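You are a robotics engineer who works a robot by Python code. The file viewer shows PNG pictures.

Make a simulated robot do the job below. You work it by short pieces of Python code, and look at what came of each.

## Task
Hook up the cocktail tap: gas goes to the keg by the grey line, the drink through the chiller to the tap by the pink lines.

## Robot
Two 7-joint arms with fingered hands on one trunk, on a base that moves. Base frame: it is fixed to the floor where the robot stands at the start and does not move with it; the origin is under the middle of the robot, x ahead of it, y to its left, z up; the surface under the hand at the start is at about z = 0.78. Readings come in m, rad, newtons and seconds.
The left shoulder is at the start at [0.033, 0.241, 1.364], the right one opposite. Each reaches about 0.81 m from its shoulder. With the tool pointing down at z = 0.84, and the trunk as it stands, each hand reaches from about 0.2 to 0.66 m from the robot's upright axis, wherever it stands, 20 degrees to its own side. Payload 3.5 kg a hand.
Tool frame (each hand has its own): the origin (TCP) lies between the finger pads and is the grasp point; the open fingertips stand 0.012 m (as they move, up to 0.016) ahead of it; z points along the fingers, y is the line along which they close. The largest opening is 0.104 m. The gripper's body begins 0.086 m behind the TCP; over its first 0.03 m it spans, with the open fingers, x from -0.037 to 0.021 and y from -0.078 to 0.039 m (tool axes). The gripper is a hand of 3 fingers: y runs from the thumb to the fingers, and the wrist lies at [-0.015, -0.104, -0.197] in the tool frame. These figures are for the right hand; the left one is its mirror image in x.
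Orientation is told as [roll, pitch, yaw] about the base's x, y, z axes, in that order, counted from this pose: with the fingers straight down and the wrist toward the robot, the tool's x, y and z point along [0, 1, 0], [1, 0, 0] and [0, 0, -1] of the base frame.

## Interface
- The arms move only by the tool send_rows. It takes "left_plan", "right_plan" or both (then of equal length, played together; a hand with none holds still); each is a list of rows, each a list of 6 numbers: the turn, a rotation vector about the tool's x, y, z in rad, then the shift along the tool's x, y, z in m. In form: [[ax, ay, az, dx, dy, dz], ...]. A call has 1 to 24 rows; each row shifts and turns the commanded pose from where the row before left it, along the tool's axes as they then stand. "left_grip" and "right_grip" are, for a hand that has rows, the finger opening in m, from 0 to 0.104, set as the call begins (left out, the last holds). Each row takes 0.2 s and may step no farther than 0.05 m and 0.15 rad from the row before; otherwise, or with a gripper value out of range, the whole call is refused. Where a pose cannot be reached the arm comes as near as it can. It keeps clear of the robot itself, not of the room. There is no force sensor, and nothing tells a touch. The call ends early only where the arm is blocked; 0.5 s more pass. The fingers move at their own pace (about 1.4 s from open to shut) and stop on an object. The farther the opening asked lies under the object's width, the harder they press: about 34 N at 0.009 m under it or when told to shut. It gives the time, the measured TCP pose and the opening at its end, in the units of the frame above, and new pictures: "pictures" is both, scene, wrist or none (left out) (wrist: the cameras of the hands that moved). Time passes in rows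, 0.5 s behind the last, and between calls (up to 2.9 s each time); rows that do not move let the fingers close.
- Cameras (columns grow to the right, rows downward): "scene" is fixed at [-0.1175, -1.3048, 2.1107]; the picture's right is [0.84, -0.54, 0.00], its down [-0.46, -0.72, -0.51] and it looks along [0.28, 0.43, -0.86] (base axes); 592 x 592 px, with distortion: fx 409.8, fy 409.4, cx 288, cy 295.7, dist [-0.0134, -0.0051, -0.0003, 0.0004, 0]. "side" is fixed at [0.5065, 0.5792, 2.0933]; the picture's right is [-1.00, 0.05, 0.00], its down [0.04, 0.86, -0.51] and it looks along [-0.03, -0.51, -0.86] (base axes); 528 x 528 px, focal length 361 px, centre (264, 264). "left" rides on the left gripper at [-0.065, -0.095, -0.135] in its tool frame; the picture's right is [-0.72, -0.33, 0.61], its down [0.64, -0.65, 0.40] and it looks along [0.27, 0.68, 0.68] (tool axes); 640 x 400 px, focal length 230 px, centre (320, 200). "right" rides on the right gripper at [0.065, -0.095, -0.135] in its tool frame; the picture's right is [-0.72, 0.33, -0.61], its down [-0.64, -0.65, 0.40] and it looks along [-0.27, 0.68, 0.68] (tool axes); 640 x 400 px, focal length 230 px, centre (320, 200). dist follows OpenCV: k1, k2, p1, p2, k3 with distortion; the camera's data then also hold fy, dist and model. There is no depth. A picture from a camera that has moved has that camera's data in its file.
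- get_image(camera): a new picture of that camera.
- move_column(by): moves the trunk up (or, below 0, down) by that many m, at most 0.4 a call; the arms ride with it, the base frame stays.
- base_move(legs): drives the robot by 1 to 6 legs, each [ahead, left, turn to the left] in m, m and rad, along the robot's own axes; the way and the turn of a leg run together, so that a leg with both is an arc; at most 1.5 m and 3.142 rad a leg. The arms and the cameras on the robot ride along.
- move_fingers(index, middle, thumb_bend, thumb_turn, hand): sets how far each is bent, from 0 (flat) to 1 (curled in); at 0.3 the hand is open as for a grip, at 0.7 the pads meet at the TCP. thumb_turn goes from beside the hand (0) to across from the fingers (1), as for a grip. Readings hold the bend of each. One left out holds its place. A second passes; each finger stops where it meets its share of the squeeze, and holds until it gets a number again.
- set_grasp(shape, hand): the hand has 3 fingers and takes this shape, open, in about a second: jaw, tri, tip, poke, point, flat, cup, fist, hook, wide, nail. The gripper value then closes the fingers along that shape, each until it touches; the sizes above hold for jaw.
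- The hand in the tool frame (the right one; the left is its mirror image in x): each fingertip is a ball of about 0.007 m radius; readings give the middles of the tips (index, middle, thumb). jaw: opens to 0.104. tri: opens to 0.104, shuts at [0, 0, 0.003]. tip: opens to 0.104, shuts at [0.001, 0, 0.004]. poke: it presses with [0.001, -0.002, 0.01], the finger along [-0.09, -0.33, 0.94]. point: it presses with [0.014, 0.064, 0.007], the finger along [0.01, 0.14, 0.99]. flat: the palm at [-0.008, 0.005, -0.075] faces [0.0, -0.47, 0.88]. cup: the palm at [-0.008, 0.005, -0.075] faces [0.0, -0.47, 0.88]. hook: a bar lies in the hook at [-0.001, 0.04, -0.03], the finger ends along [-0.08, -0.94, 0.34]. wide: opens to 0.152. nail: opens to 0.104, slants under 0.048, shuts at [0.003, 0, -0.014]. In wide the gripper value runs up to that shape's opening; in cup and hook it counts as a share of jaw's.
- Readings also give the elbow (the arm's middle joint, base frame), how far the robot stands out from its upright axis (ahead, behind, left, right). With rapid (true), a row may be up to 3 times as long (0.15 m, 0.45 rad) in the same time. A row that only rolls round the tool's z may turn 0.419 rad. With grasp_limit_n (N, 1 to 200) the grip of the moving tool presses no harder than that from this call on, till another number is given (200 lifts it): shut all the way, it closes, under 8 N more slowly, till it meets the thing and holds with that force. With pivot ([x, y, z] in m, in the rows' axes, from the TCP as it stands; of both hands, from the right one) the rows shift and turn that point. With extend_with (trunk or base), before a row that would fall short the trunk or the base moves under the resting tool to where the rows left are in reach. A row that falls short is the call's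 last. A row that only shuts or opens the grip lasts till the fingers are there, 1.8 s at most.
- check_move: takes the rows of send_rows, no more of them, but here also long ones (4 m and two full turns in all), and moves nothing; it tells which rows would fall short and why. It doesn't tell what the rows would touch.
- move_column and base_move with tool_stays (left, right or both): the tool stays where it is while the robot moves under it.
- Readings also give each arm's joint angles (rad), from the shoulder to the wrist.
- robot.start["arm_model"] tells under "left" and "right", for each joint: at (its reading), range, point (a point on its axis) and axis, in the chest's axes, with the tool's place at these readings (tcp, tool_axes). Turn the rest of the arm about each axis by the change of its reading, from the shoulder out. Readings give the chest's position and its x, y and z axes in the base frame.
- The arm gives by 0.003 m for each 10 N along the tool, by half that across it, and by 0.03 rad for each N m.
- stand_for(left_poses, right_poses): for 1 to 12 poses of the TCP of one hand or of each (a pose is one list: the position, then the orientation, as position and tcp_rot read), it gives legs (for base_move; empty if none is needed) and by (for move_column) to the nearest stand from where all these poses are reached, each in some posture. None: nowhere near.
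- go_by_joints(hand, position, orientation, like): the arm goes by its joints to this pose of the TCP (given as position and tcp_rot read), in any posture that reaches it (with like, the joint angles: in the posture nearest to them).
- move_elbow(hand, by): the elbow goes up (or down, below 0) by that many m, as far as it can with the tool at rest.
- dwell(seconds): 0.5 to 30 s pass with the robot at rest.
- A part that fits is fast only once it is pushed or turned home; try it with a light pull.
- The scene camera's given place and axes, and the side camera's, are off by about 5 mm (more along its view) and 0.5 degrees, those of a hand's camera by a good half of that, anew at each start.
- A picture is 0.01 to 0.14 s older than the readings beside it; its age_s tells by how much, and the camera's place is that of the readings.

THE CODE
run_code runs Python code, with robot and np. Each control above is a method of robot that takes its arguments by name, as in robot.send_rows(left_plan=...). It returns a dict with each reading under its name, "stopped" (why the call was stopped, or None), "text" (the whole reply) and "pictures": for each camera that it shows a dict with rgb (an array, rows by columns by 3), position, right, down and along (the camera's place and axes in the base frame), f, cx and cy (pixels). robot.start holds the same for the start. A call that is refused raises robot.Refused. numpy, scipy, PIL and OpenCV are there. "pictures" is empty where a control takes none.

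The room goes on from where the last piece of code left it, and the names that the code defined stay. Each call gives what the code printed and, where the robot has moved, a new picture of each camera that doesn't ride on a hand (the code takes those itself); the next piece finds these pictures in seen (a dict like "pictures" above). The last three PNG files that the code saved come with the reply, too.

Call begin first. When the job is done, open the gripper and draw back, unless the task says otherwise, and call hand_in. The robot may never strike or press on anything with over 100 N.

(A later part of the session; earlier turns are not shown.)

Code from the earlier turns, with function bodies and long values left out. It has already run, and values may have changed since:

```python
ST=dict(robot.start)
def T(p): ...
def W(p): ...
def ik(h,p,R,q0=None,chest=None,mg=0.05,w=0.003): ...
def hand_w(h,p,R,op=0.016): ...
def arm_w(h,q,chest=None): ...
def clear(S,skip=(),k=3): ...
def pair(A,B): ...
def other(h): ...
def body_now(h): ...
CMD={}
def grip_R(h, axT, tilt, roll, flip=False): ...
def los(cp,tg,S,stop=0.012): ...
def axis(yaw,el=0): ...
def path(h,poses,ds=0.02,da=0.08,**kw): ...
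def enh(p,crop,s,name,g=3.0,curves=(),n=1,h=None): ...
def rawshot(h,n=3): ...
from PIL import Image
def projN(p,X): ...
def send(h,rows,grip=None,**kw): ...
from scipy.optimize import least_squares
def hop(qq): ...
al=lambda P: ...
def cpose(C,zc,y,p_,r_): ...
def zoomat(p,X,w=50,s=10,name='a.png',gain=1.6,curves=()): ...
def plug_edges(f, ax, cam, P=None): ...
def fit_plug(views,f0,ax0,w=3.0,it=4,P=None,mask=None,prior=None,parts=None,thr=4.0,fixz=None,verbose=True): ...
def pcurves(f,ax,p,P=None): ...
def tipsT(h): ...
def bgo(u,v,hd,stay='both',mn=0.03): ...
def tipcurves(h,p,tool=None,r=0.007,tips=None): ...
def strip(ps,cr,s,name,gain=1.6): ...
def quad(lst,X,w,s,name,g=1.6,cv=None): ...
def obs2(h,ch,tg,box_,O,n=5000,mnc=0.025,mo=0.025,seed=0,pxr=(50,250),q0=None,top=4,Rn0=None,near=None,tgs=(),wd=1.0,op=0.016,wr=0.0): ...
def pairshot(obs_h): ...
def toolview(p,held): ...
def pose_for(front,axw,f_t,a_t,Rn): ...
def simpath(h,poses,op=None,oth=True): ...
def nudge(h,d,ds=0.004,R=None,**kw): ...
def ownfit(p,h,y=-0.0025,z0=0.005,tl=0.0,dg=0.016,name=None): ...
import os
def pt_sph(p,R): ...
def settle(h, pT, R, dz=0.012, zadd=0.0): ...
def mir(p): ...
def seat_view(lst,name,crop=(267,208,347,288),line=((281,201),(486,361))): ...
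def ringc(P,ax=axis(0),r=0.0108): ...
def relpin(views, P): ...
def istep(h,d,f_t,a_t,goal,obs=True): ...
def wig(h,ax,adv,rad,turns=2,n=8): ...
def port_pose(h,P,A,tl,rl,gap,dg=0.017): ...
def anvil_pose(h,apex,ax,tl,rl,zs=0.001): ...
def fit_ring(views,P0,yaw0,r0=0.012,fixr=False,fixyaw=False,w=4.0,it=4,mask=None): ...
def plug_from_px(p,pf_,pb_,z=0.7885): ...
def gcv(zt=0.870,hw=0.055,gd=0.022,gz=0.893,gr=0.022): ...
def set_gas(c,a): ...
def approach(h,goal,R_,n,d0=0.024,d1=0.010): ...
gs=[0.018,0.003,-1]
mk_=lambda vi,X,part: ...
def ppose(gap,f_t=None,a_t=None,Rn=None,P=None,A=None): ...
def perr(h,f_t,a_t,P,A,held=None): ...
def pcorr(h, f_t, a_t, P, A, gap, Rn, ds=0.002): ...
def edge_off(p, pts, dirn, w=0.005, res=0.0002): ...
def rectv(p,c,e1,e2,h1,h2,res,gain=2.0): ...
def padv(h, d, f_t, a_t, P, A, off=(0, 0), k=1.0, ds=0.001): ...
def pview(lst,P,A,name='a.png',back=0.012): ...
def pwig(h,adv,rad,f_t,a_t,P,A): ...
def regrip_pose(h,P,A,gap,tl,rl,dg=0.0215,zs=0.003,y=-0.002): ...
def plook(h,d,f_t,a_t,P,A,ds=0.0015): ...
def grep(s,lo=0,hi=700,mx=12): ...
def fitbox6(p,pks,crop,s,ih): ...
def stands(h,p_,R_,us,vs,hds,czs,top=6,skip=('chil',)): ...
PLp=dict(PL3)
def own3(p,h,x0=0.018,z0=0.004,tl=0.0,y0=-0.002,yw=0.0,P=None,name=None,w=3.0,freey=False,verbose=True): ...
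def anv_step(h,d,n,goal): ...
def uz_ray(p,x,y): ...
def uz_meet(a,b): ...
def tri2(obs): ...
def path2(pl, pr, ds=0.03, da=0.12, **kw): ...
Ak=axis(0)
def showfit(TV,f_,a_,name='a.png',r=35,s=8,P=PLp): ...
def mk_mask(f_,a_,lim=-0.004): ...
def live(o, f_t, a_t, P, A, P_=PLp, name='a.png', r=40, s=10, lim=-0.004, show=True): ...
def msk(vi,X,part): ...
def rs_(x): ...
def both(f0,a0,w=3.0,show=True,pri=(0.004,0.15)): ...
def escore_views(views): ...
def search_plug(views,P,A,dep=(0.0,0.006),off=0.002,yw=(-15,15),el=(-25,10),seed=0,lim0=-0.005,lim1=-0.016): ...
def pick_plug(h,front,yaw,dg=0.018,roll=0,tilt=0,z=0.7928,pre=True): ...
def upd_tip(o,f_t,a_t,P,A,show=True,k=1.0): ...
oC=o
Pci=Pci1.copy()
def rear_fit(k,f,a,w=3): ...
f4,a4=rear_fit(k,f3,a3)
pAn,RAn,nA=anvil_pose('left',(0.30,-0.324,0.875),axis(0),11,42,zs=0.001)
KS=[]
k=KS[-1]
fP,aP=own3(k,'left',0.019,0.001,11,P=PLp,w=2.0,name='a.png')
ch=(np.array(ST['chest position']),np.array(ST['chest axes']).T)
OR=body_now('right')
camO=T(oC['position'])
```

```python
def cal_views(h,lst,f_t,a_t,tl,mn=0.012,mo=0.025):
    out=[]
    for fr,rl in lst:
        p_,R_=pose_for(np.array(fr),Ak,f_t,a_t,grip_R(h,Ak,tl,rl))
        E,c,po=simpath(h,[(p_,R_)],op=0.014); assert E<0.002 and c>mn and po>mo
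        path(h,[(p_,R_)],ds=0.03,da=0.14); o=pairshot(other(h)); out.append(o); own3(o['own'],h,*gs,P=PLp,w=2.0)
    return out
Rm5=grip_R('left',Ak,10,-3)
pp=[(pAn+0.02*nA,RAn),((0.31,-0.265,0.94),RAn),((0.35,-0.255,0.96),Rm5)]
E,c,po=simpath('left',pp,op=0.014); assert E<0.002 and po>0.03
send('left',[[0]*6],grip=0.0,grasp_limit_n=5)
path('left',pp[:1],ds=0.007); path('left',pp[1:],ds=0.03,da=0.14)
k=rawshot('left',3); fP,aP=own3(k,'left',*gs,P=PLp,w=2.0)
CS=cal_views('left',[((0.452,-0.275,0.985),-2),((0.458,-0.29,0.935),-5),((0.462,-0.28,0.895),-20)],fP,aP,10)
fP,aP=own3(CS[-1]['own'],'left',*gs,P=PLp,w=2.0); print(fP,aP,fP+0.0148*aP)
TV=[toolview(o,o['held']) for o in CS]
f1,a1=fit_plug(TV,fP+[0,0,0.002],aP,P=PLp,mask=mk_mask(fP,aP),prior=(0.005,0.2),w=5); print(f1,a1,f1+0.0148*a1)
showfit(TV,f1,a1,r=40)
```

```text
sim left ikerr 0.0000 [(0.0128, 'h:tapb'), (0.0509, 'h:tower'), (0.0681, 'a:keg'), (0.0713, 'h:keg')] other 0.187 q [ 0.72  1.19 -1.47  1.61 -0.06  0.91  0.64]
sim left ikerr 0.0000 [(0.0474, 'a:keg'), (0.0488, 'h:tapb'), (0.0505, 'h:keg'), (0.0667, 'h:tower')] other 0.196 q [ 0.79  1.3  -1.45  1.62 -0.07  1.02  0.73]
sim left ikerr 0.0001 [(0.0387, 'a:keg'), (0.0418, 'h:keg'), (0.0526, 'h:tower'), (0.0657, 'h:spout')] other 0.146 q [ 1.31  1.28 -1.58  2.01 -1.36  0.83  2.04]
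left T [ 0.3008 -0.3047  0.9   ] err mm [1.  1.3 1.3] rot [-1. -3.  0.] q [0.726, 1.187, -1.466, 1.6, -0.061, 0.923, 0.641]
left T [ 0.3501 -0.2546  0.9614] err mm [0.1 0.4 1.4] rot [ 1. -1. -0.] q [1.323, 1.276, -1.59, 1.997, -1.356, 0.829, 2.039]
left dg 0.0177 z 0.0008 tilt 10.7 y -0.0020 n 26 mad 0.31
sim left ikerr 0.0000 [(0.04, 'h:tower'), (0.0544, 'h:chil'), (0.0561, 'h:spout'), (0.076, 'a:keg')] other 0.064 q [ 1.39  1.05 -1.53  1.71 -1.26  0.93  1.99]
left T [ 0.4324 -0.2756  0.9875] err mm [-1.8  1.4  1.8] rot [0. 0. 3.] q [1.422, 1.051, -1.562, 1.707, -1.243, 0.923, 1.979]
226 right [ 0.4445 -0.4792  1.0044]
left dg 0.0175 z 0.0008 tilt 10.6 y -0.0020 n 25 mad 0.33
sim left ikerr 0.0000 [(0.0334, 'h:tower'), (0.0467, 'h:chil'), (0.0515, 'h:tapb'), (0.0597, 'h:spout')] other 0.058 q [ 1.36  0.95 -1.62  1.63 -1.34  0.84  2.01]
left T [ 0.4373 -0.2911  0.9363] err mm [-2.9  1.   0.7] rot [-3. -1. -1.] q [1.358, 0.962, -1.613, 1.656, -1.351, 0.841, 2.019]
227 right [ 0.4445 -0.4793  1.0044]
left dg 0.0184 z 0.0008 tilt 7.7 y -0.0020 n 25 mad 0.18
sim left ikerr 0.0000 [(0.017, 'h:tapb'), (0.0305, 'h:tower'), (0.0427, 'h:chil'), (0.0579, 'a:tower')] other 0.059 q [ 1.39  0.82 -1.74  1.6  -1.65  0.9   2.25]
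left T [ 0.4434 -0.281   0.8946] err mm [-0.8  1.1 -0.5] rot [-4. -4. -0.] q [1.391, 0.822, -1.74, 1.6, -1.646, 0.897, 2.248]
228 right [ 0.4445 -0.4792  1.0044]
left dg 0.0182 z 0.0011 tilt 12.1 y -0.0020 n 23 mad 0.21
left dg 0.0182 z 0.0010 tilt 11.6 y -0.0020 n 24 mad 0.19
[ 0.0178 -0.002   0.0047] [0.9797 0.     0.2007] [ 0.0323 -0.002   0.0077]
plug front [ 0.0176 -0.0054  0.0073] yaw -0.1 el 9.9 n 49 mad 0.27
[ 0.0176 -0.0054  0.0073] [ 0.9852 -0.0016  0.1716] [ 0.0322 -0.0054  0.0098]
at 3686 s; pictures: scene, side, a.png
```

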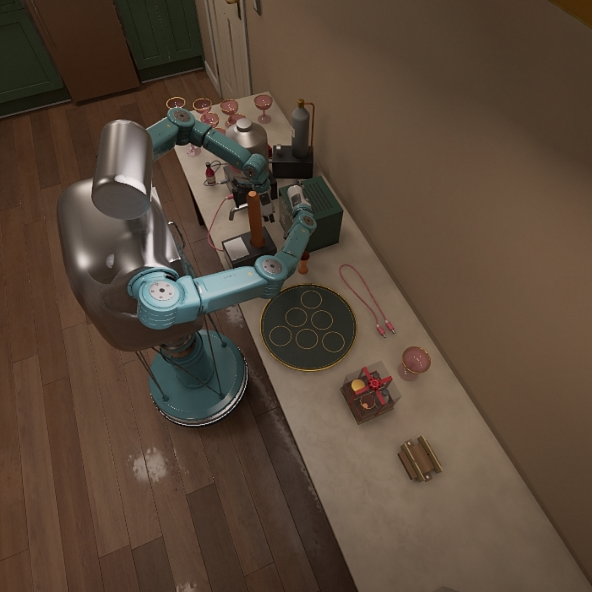

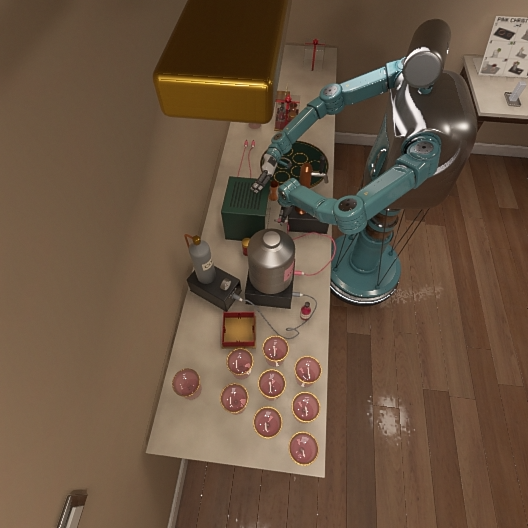

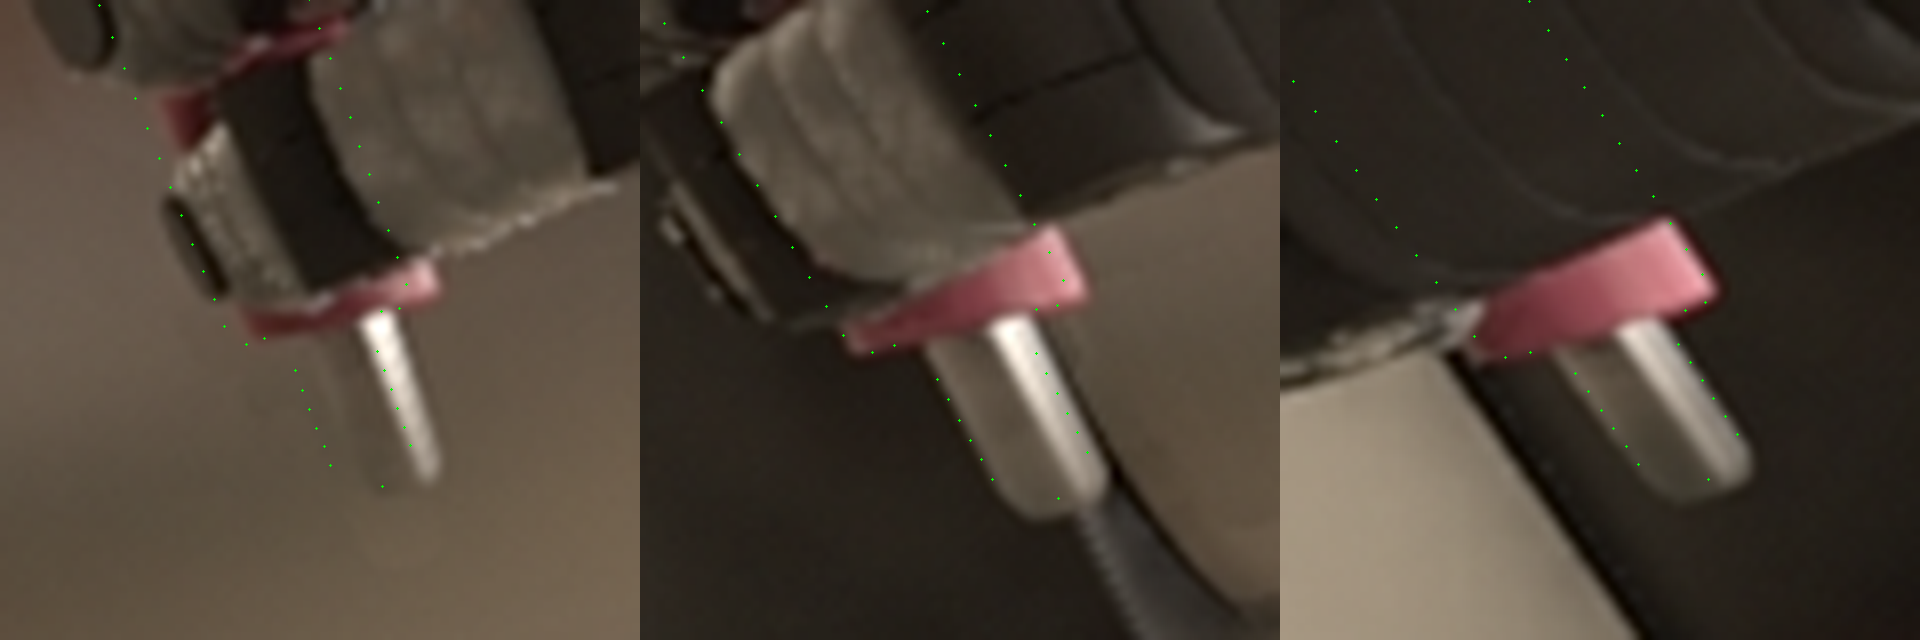

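```python
crs=[]
for tv in TV:
    q,_=projN(tv,np.array([W(f1)])); x,y=q[0]; crs.append((int(x)-40,int(y)-40))
def pxs(i,x,y): return np.array([crs[i][0]+(x-640*i)/8,crs[i][1]+y/8])
# mid points of the barrel's front corners, and pin tip middles
obsF=[(pxs(0,248,337)+pxs(0,441,296))/2,(pxs(1,848,353)+pxs(1,1091,296))/2,(pxs(2,1478,361)+pxs(2,1718,290))/2]
obsT=[pxs(0,402,488),pxs(1,1066,510),pxs(2,1712,492)]
def rs_(x):
    a=np.array([1,x[3],x[4]]); a/=np.linalg.norm(a); out=[]
    for i,tv in enumerate(TV):
        q,_=projN(tv,np.array([W(x[:3]),W(x[:3]+0.0148*a)])); out+=list(q[0]-(obsF[i]-0.5))+list((q[1]-(obsT[i]-0.5))*(0.5 if i==0 else 1))
    return np.array(out)
s_=least_squares(rs_,[*fP,0,0.18],x_scale=[1e-3]*3+[0.03]*2); print(s_.x,s_.fun.round(1))
f0=s_.x[:3]; a0=np.array([1,*s_.x[3:]]); a0/=np.linalg.norm(a0); print(f0+0.0148*a0)
f1,a1=fit_plug(TV,f0,a0,P=PLp,mask=mk_mask(f0,a0,-0.003),prior=(0.002,0.1),w=1.8); print(f1,a1,f1+0.0148*a1)
showfit(TV,f1,a1,r=40)
```

```text
[ 0.0179 -0.0028  0.0054 -0.0034  0.1635] [-0.5  1.  -0.1 -0.2  0.9  0.7  0.4 -1.4  0.   0.6 -1.  -0.9]
[ 0.0325 -0.0028  0.0078]
plug front [ 0.0178 -0.003   0.0052] yaw -0.2 el 9.5 n 55 mad 0.38
[ 0.0178 -0.003   0.0052] [ 0.9862 -0.0035  0.1655] [ 0.0324 -0.0031  0.0076]
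at 3686 s; pictures: a.png
```

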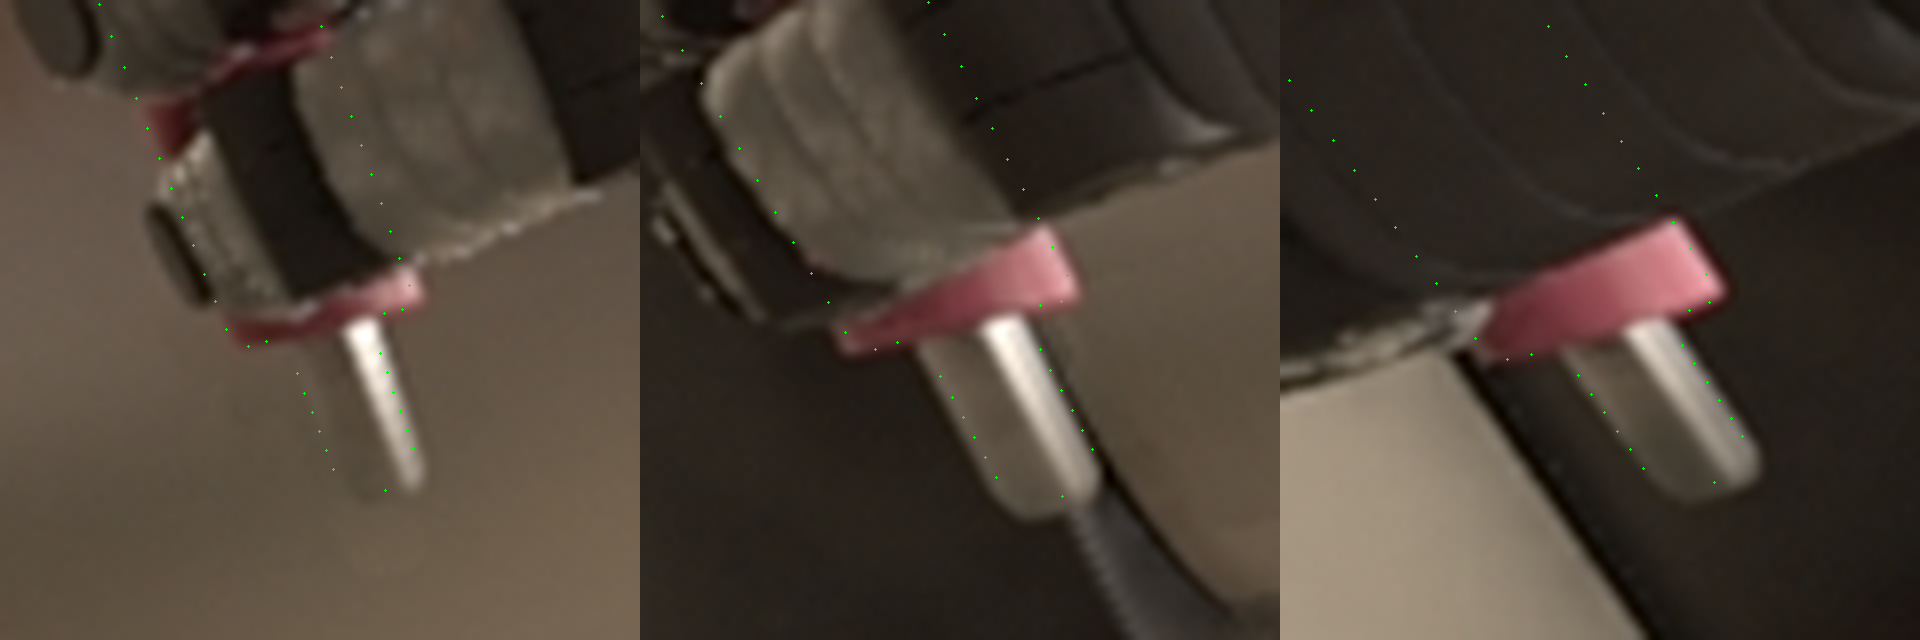

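```python
fP,aP=f1.copy(),a1.copy()
for o in CS:
    q=projN(o['own'],np.array([W(Pci)]))[0][0]; print(q.round(0))
try:
    fit_ring([CS[0]['own'],CS[1]['own'],CS[-1]],Pci,0,fixr=True,fixyaw=True)
except Exception as e: print(e)
RnC=grip_R('left',Ak,10,-5)
p_,R_=pose_for(Pci-0.026*Ak,Ak,fP,aP,RnC)
E,c,po=simpath('left',[(p_+[-0.002,0,0.03],R_),(p_,R_)],op=0.014); assert E<0.002 and c>0.010 and po>0.025
path('left',[(p_+[-0.002,0,0.03],R_),(p_,R_)],ds=0.02); perr('left',fP,aP,Pci,Ak)
pcorr('left',fP,aP,Pci,Ak,0.020,RnC,ds=0.003)
HS=[pairshot('right')]; perr('left',fP,aP,Pci,Ak,HS[-1]['held']); own3(HS[-1]['own'],'left',*gs,P=PLp,w=2.0)
live(HS[-1],fP,aP,Pci,Ak); print(clear(hand_w('left',*HS[-1]['held'],0.013),k=3))
```

```text
[374. 289.]
[356. 295.]
[323. 272.]
ring [ 0.5093 -0.2835  0.8311] yaw -0.0 r 0.0120 n 167 mad 0.29
sim left ikerr 0.0000 [(0.0147, 'h:tapb'), (0.022, 'h:chil'), (0.0299, 'a:chil'), (0.0342, 'a:keg')] other 0.063 q [ 1.19  0.8  -1.56  1.33 -1.28  0.82  1.79]
sim left ikerr 0.0000 [(0.0118, 'a:chil'), (0.0137, 'h:tapb'), (0.0189, 'h:chil'), (0.0335, 'a:keg')] other 0.075 q [ 1.14  0.74 -1.55  1.23 -1.26  0.8   1.71]
left T [ 0.4652 -0.2854  0.8321] err mm [0.6 2.7 0.2] rot [-1. -0. -2.] q [1.145, 0.747, -1.566, 1.232, -1.243, 0.791, 1.702]
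  tip: along -11.2 left 1.8 up 0.2 | yaw -0.0 el 0.0
left T [ 0.4708 -0.2879  0.8317] err mm [ 0.2  2.  -0. ] rot [-0. -1. -2.] q [1.148, 0.723, -1.559, 1.194, -1.236, 0.805, 1.686]
  tip: along -4.3 left -0.3 up -0.2 | yaw -0.1 el 0.1
229 right [ 0.4445 -0.4793  1.0044]
  tip: along -4.3 left -0.4 up -0.1 | yaw -0.1 el 0.1
left dg 0.0179 z 0.0006 tilt 11.8 y -0.0020 n 25 mad 0.14
  seen: along -2.8 across -0.3 (model -0.3), dir left 0.67 up 0.74, ang -0.2 (model -0.0)
[(0.0122, 'chil'), (0.0202, 'tapb'), (0.0386, 'table')]
at 3690 s; pictures: scene, side, a.png
```

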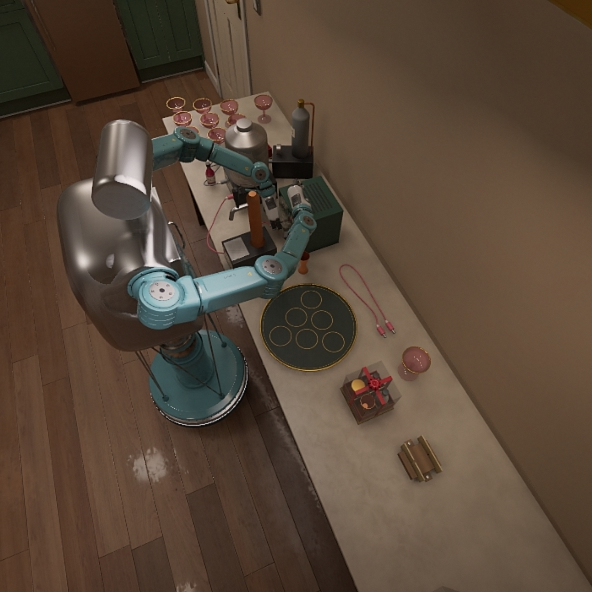

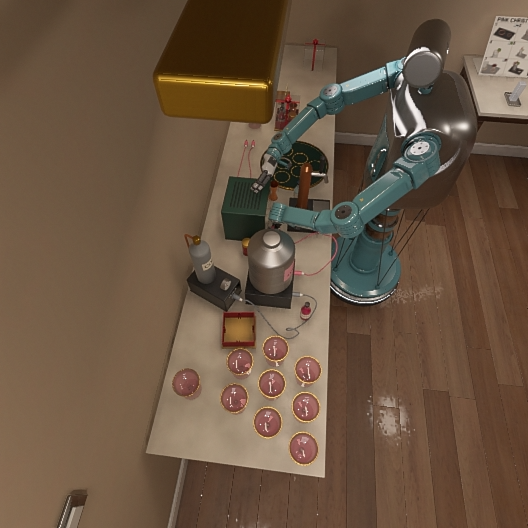

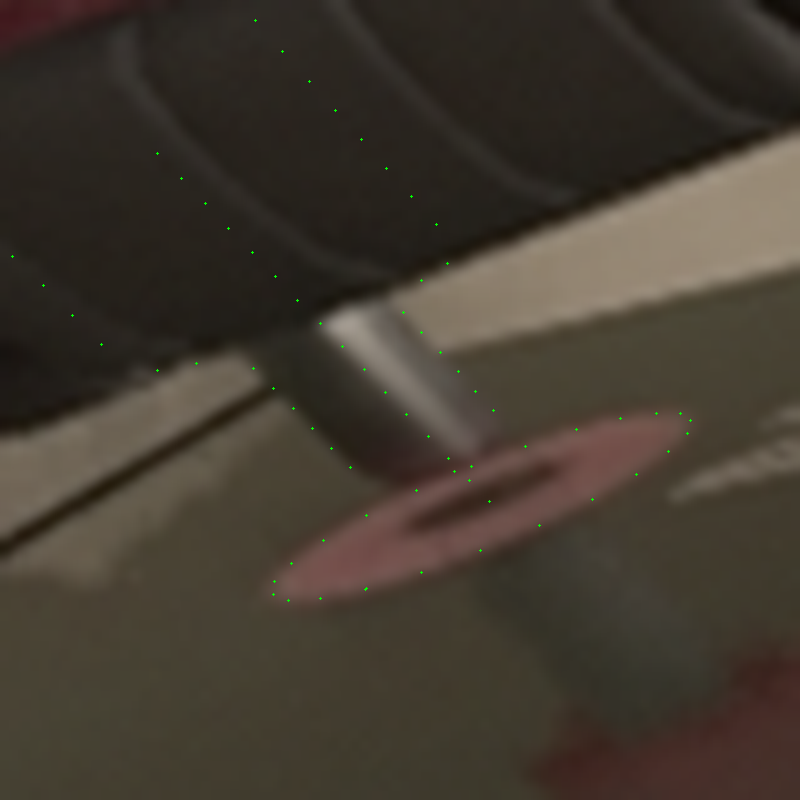

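```python
for d in (0.003,0.0025):
    padv('left',d,fP,aP,Pci,Ak,off=(0.0002,0.0002),k=0.7); live(HS[-1],fP,aP,Pci,Ak); own3(HS[-1]['own'],'left',*gs,P=PLp,w=2.0)
```

```text
left T [ 0.4734 -0.2891  0.8319] err mm [-0.2  0.4 -0. ] rot [-0. -1. -2.] q [1.15, 0.719, -1.557, 1.187, -1.232, 0.81, 1.682]
230 right [ 0.4445 -0.4793  1.0044]
  tip: along -2.0 left -0.2 up 0.4 | yaw -0.1 el 0.1
  lag along -0.2 0.0112 [[-0.0083, 0.0112, 0.0037], [0.0089, 0.0107, 0.0039], [-0.0003, -0.0158, 0.0026]]
  seen: along -0.1 across 0.8 (model 0.2), dir left 0.67 up 0.74, ang 0.6 (model 0.0)
left dg 0.0179 z 0.0006 tilt 11.7 y -0.0020 n 25 mad 0.16
left T [ 0.4752 -0.2892  0.8325] err mm [-0.9  0.   0.7] rot [-0. -1. -2.] q [1.15, 0.712, -1.555, 1.171, -1.229, 0.813, 1.676]
231 right [ 0.4445 -0.4792  1.0045]
  tip: along -0.5 left -1.2 up 1.0 | yaw -0.1 el 0.0
  lag along 0.8 0.0112 [[-0.0083, 0.0112, 0.0037], [0.0089, 0.0107, 0.0039], [-0.0003, -0.0158, 0.0026]]
  seen: along 2.7 across 0.2 (model -0.0), dir left 0.67 up 0.74, ang 0.6 (model -0.1)
left dg 0.0177 z 0.0007 tilt 11.9 y -0.0020 n 25 mad 0.10
at 3692 s; pictures: scene, side, a.png
```

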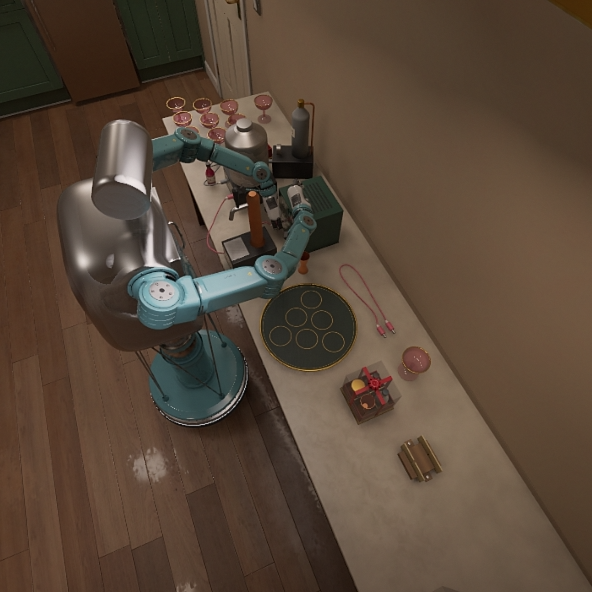

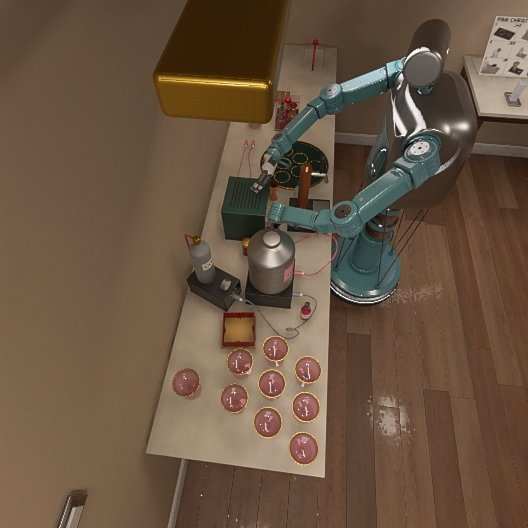

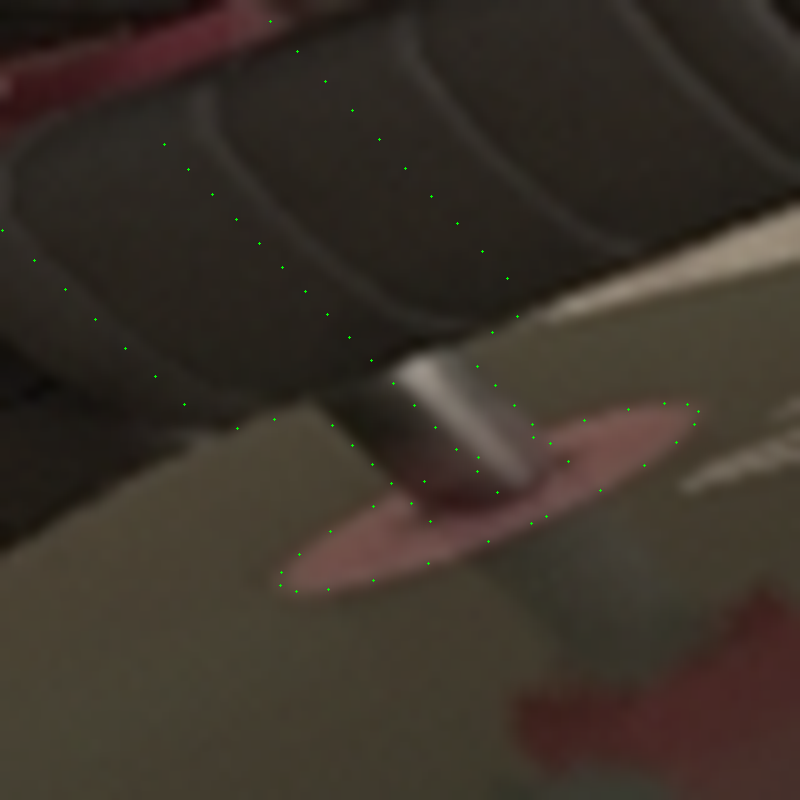

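```python
padv('left',0.0008,fP,aP,Pci,Ak,k=0.7); own3(HS[-1]['own'],'left',*gs,P=PLp,w=2.0)
padv('left',0.002,fP,aP,Pci,Ak,k=0.5); own3(HS[-1]['own'],'left',*gs,P=PLp,w=2.0)
def cview(lst,P,name='a.png',r=36,s=8):
    q,_=projN(lst[-1],np.array([W(P-0.006*Ak)])); x,y=int(q[0][0]),int(q[0][1]); ims=[]
    for o in lst:
        enh(o,(x-r,y-r,x+r,y+r),s,'tmp.png',g=2.2); ims.append(np.array(Image.open('tmp.png')))
    os.remove('tmp.png'); Image.fromarray(np.hstack(ims)).save(name)
cview(HS[-3:],Pci)
```

```text
left T [ 0.4755 -0.2878  0.8319] err mm [-1.3  0.6  0.8] rot [-0. -1. -4.] q [1.148, 0.709, -1.552, 1.161, -1.223, 0.82, 1.667]
232 right [ 0.4443 -0.4793  1.0046]
  tip: along 0.2 left -0.3 up -0.4 | yaw -0.2 el 0.0
  lag along 0.9 0.0111 [[-0.0083, 0.0112, 0.0037], [0.0089, 0.0107, 0.0039], [-0.001, -0.0165, 0.0032]]
left dg 0.0173 z 0.0008 tilt 6.8 y -0.0020 n 27 mad 0.19
left T [ 0.4785 -0.2882  0.8311] err mm [-0.3  0.1 -0.2] rot [-1.  0. -3.] q [1.148, 0.702, -1.548, 1.148, -1.22, 0.826, 1.658]
233 right [ 0.4441 -0.4793  1.0046]
  tip: along 2.2 left 0.3 up -0.5 | yaw -0.2 el -0.1
  lag along 0.9 0.0111 [[-0.0086, 0.0122, 0.0043], [0.0089, 0.0107, 0.0039], [-0.0011, -0.0164, 0.0025]]
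left dg 0.0173 z 0.0008 tilt 7.1 y -0.0020 n 27 mad 0.27
at 3695 s; pictures: scene, side, a.png
```

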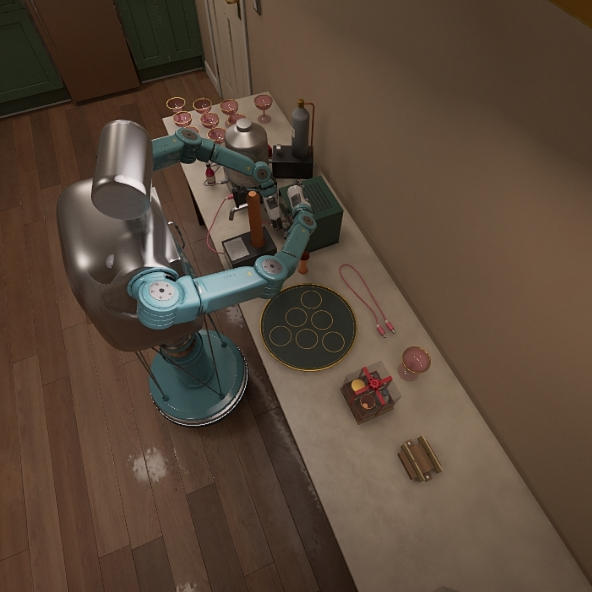

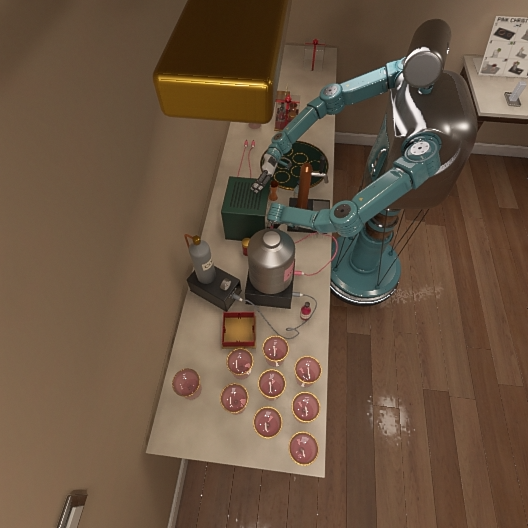

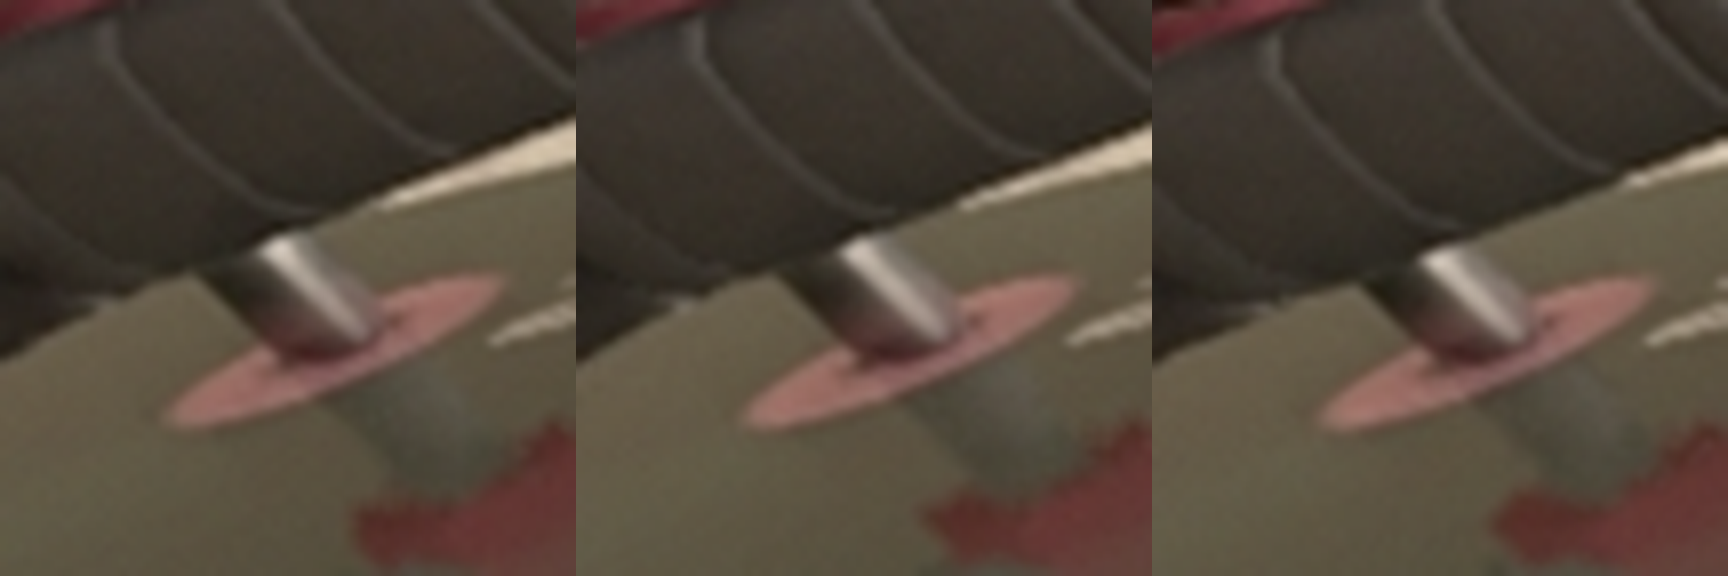

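```python
plook('left',[-0.005,0,0],fP,aP,Pci,Ak); own3(HS[-1]['own'],'left',*gs,P=PLp,w=2.0)
live(HS[-1],fP,aP,Pci,Ak)
ims=[]
for o in [HS[0],HS[2],HS[-2],HS[-1]]:
    tv=toolview(o['own'],o['own']['tc']); enh(tv,(310,210,370,270),8,'tmp.png',g=1.7,curves=pcurves(fP,aP,tv,PLp)); ims.append(np.array(Image.open('tmp.png')))
os.remove('tmp.png'); Image.fromarray(np.vstack([np.hstack(ims[:2]),np.hstack(ims[2:])])).save('b.png')
```

```text
left T [ 0.4755 -0.2895  0.8333] err mm [ 1.6 -1.2  2. ] rot [-0. -2. -1.] q [1.15, 0.716, -1.555, 1.176, -1.23, 0.813, 1.677]
234 right [ 0.4445 -0.4792  1.0044]
  tip: along -0.9 left -0.3 up 0.7 | yaw -0.0 el 0.1
  lag along -1.0 left 0.2 up -1.4 0.0111 [[-0.0086, 0.0122, 0.0043], [0.0089, 0.0107, 0.0039], [-0.0001, -0.016, 0.003]]
left dg 0.0178 z 0.0008 tilt 9.8 y -0.0020 n 24 mad 0.33
  seen: along 1.0 across 0.8 (model 0.3), dir left 0.67 up 0.74, ang 1.6 (model 0.0)
at 3697 s; pictures: scene, side, a.png, b.png
```

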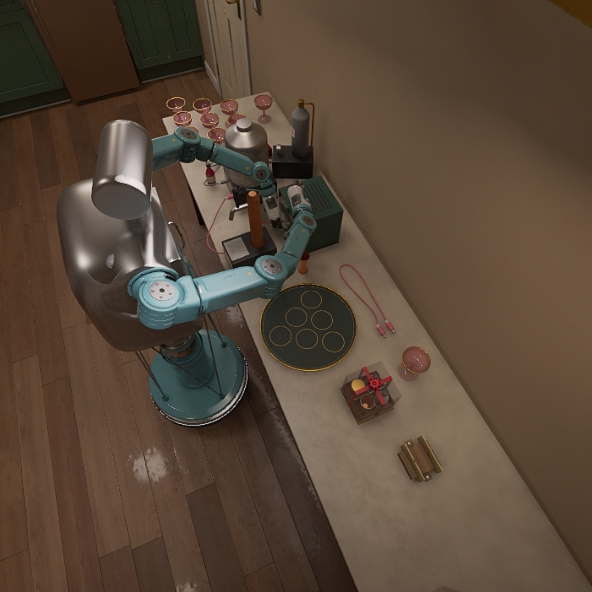

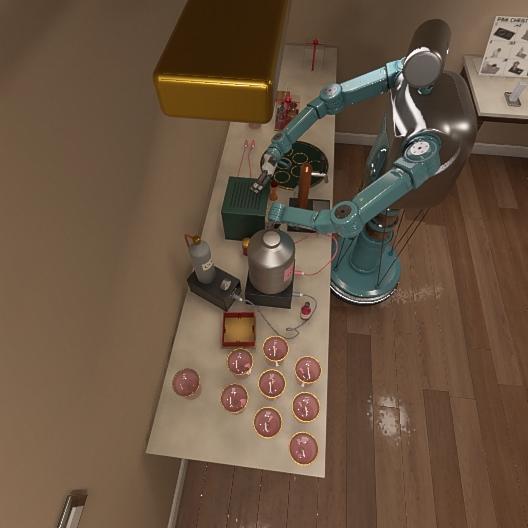

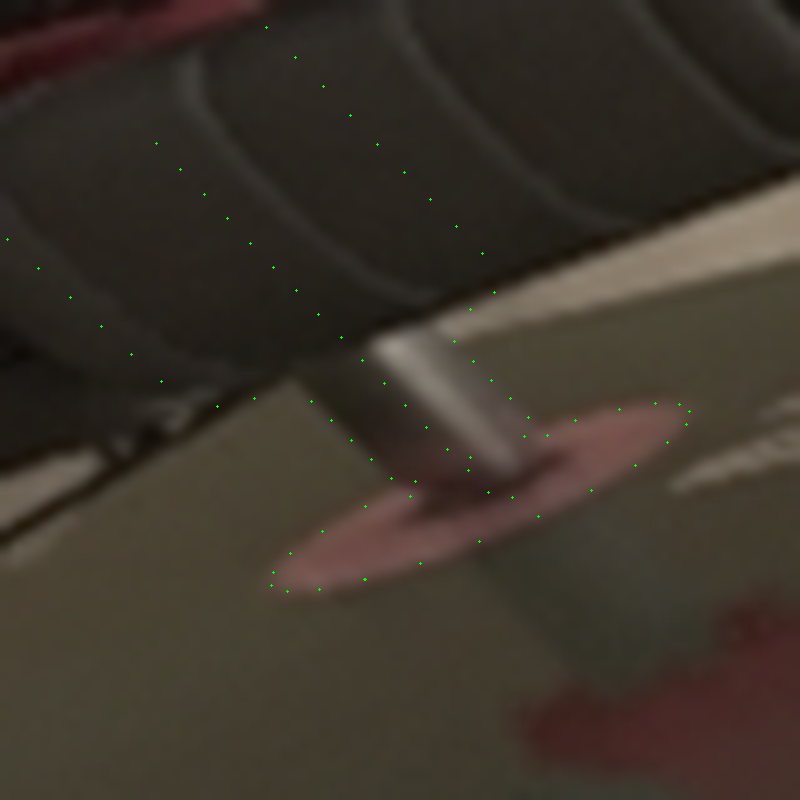

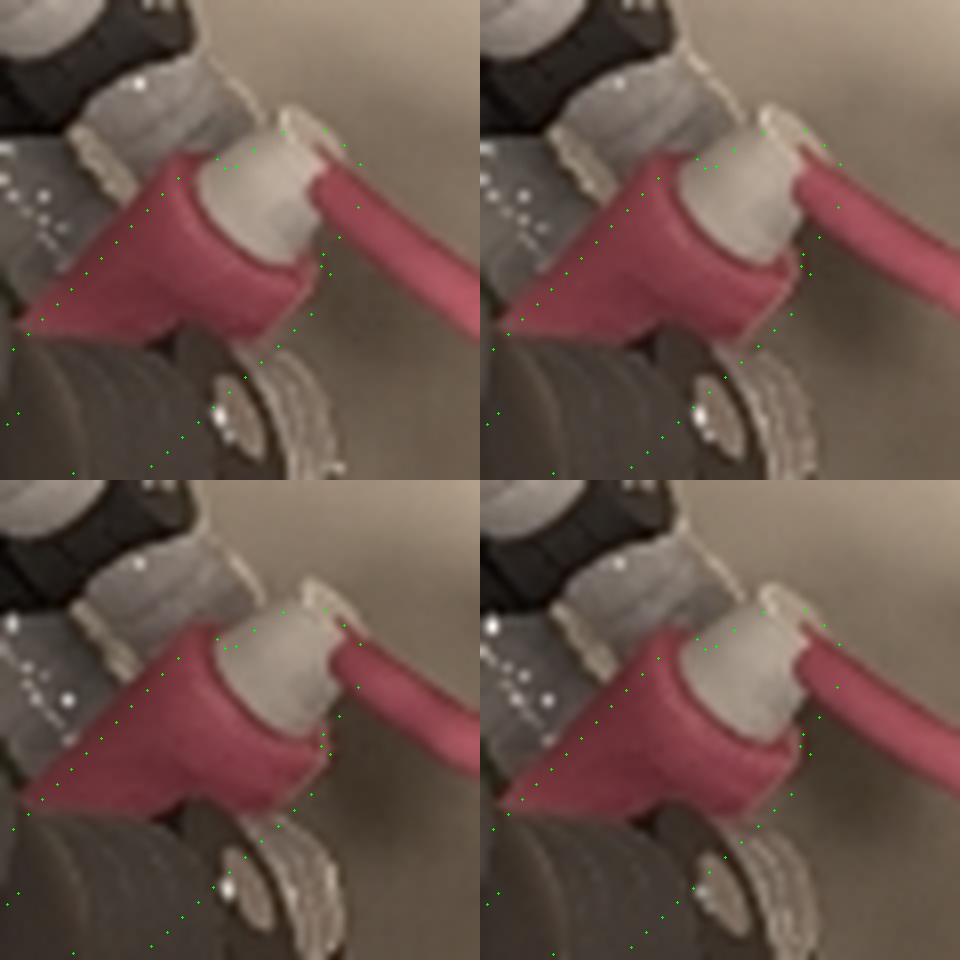

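```python
nudge('left',[-0.004,0,0],ds=0.002)
plook('left',[0.003,0,0],fP,aP,Pci,Ak)
def centre_in(h,f_t,a_t,P,A,off,stop=-0.0012,tol=0.0006,n=5):
    m=np.array([-A[1],A[0],0])
    for i in range(n):
        t,R_=HS[-1]['held']; e=T(t+R_@(f_t+0.0148*a_t))-P; lat=np.hypot(e@m-off[0],e[2]-off[1])
        if e@A>stop-0.0006 and lat<tol: break
        padv(h,float(np.clip((stop-e@A)*0.6,0.0,0.002)),f_t,a_t,P,A,off=off,k=0.6)
centre_in('left',fP,aP,Pci,Ak,(0.0003,-0.0002))
cview(HS[-2:],Pci)
```

```text
left T [ 0.4708 -0.2874  0.8324] err mm [0.9 0.9 1.1] rot [-0. -2. -1.] q [1.148, 0.73, -1.56, 1.204, -1.239, 0.803, 1.691]
left T [ 0.4728 -0.2873  0.8322] err mm [-0.1  1.   0.9] rot [-0. -2. -1.] q [1.147, 0.724, -1.555, 1.189, -1.232, 0.81, 1.679]
235 right [ 0.4445 -0.4793  1.0044]
  tip: along -2.5 left 0.9 up 0.4 | yaw -0.0 el 0.1
  lag along -0.4 left -1.0 up -1.0 0.0111 [[-0.0086, 0.0122, 0.0043], [0.0089, 0.0107, 0.0039], [-0.0001, -0.016, 0.003]]
left T [ 0.4747 -0.2867  0.8327] err mm [1.1 2.  1.8] rot [-0. -2. -1.] q [1.148, 0.717, -1.553, 1.178, -1.23, 0.812, 1.676]
236 right [ 0.4445 -0.4793  1.0044]
  tip: along -1.2 left 0.6 up 0.2 | yaw -0.0 el 0.1
  lag along -0.9 0.0111 [[-0.0086, 0.0122, 0.0043], [0.0089, 0.0107, 0.0039], [-0.0001, -0.016, 0.003]]
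at 3700 s; pictures: scene, side, a.png
```

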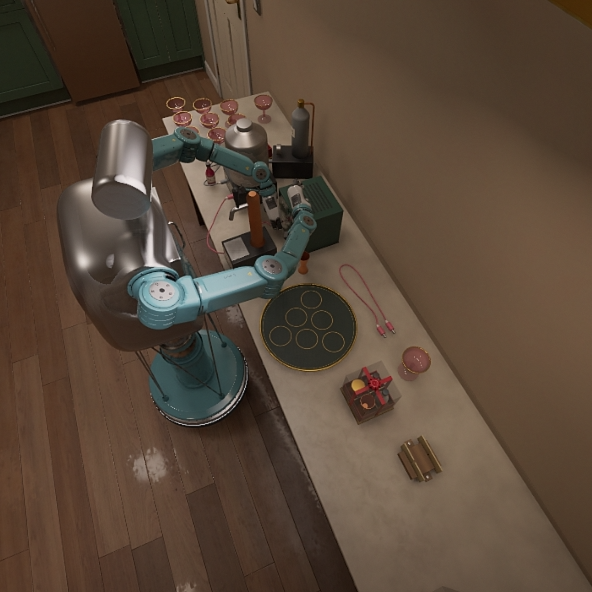

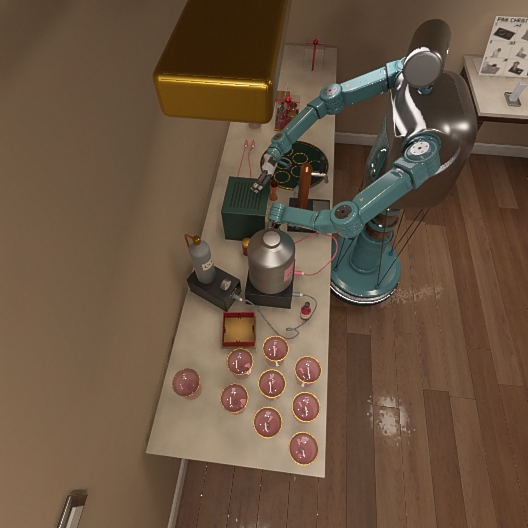

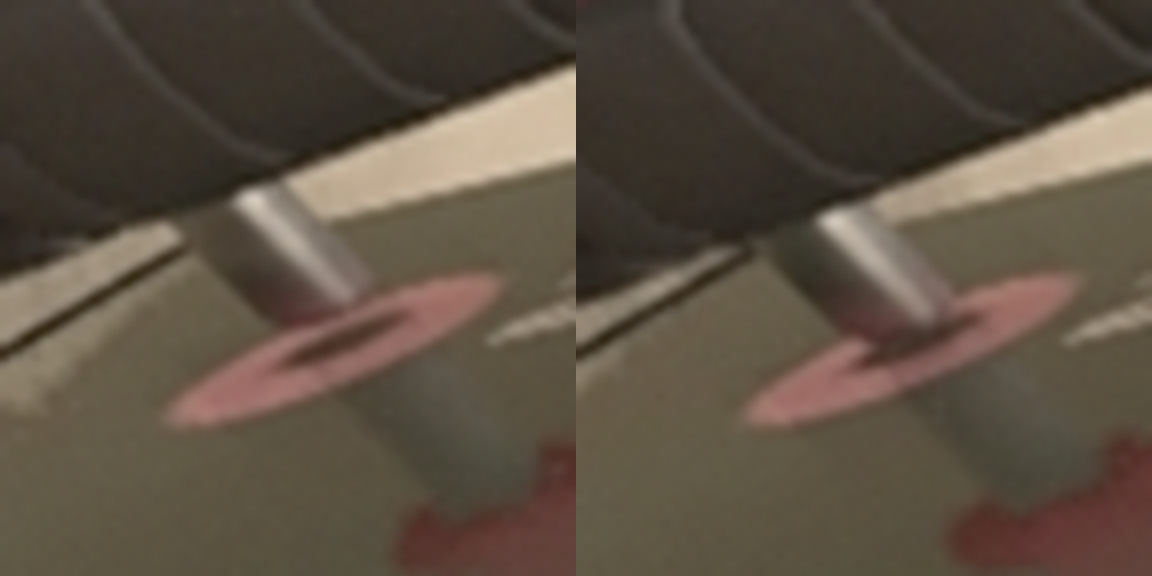

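```python
padv('left',0.0018,fP,aP,Pci,Ak,off=(0.0003,-0.0002),k=0.4)
padv('left',0.0018,fP,aP,Pci,Ak,off=(0.0003,-0.0002),k=0.3); own3(HS[-1]['own'],'left',*gs,P=PLp,w=2.0)
cview(HS[-3:],Pci)
```

```text
left T [ 0.4747 -0.2883  0.832 ] err mm [-0.7  0.5  1.2] rot [-0. -2. -1.] q [1.148, 0.712, -1.552, 1.169, -1.229, 0.815, 1.672]
237 right [ 0.4445 -0.4792  1.0044]
  tip: along -0.7 left 0.7 up -0.1 | yaw -0.0 el 0.1
  lag along 0.4 0.0111 [[-0.0086, 0.0122, 0.0043], [0.0089, 0.0107, 0.0039], [-0.0001, -0.016, 0.003]]
left T [ 0.4767 -0.2877  0.8325] err mm [-0.5  1.2  1.8] rot [-0. -2. -1.] q [1.148, 0.703, -1.548, 1.154, -1.223, 0.82, 1.663]
238 right [ 0.4445 -0.4792  1.0044]
  tip: along 1.5 left -0.1 up 0.1 | yaw -0.0 el 0.1
  lag along -0.1 0.0111 [[-0.0086, 0.0122, 0.0043], [0.0089, 0.0107, 0.0039], [-0.0014, -0.0159, 0.0029]]
left dg 0.0176 z 0.0009 tilt 9.5 y -0.0020 n 25 mad 0.35
at 3702 s; pictures: scene, side, a.png
```

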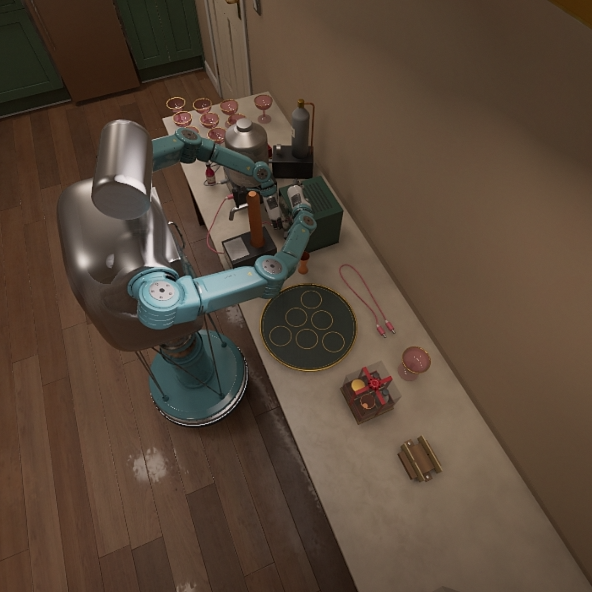

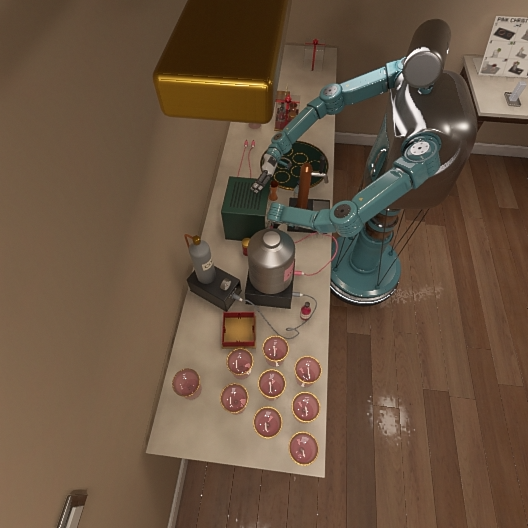

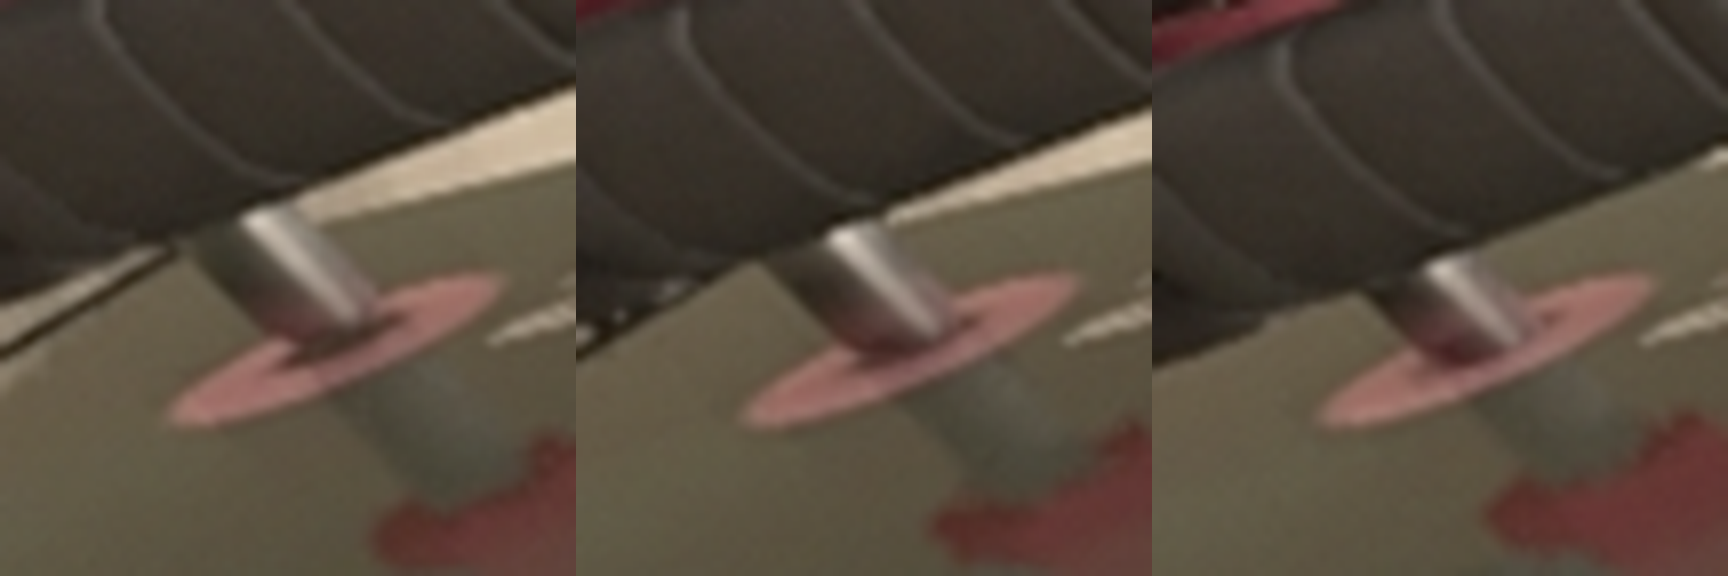

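```python
padv('left',0.0012,fP,aP,Pci,Ak,off=(0.0002,0),k=0.3)
send('left',[[0]*6],grip=0.0,grasp_limit_n=10)
pwig('left',0.003,0.0009,fP,aP,Pci,Ak); own3(HS[-1]['own'],'left',*gs,P=PLp,w=2.0,name='b.png'); print(clear(hand_w('left',*HS[-1]['held'],0.013),k=3))
cview(HS[-3:],Pci)
```

```text
left T [ 0.4796 -0.2872  0.8306] err mm [ 1.1  1.7 -0.1] rot [-0. -2. -1.] q [1.148, 0.696, -1.548, 1.143, -1.222, 0.824, 1.66]
239 right [ 0.4445 -0.4792  1.0044]
  tip: along 3.6 left 0.1 up -1.2 | yaw -0.1 el 0.1
  lag along -1.0 0.0111 [[-0.0086, 0.0122, 0.0043], [0.0089, 0.0107, 0.0039], [-0.0011, -0.0167, 0.0032]]
left T [ 0.4812 -0.2895  0.8317] err mm [-0.2 -0.7  1. ] rot [-2.  0. -1.] q [1.148, 0.686, -1.543, 1.122, -1.215, 0.833, 1.649]
240 right [ 0.4441 -0.4791  1.0046]
  tip: along 5.4 left -0.7 up -1.0 | yaw -0.0 el -0.1
  lag along 0.3 left 0.1 up -0.3 0.0107 [[-0.0096, 0.0108, 0.0043], [0.0089, 0.0107, 0.0039], [-0.0005, -0.0161, 0.0037]]
left dg 0.0176 z 0.0007 tilt 16.0 y -0.0020 n 26 mad 0.22
[(0.0021, 'chil'), (0.0295, 'tapb'), (0.0378, 'table')]
at 3708 s; pictures: scene, side, b.png, a.png
```

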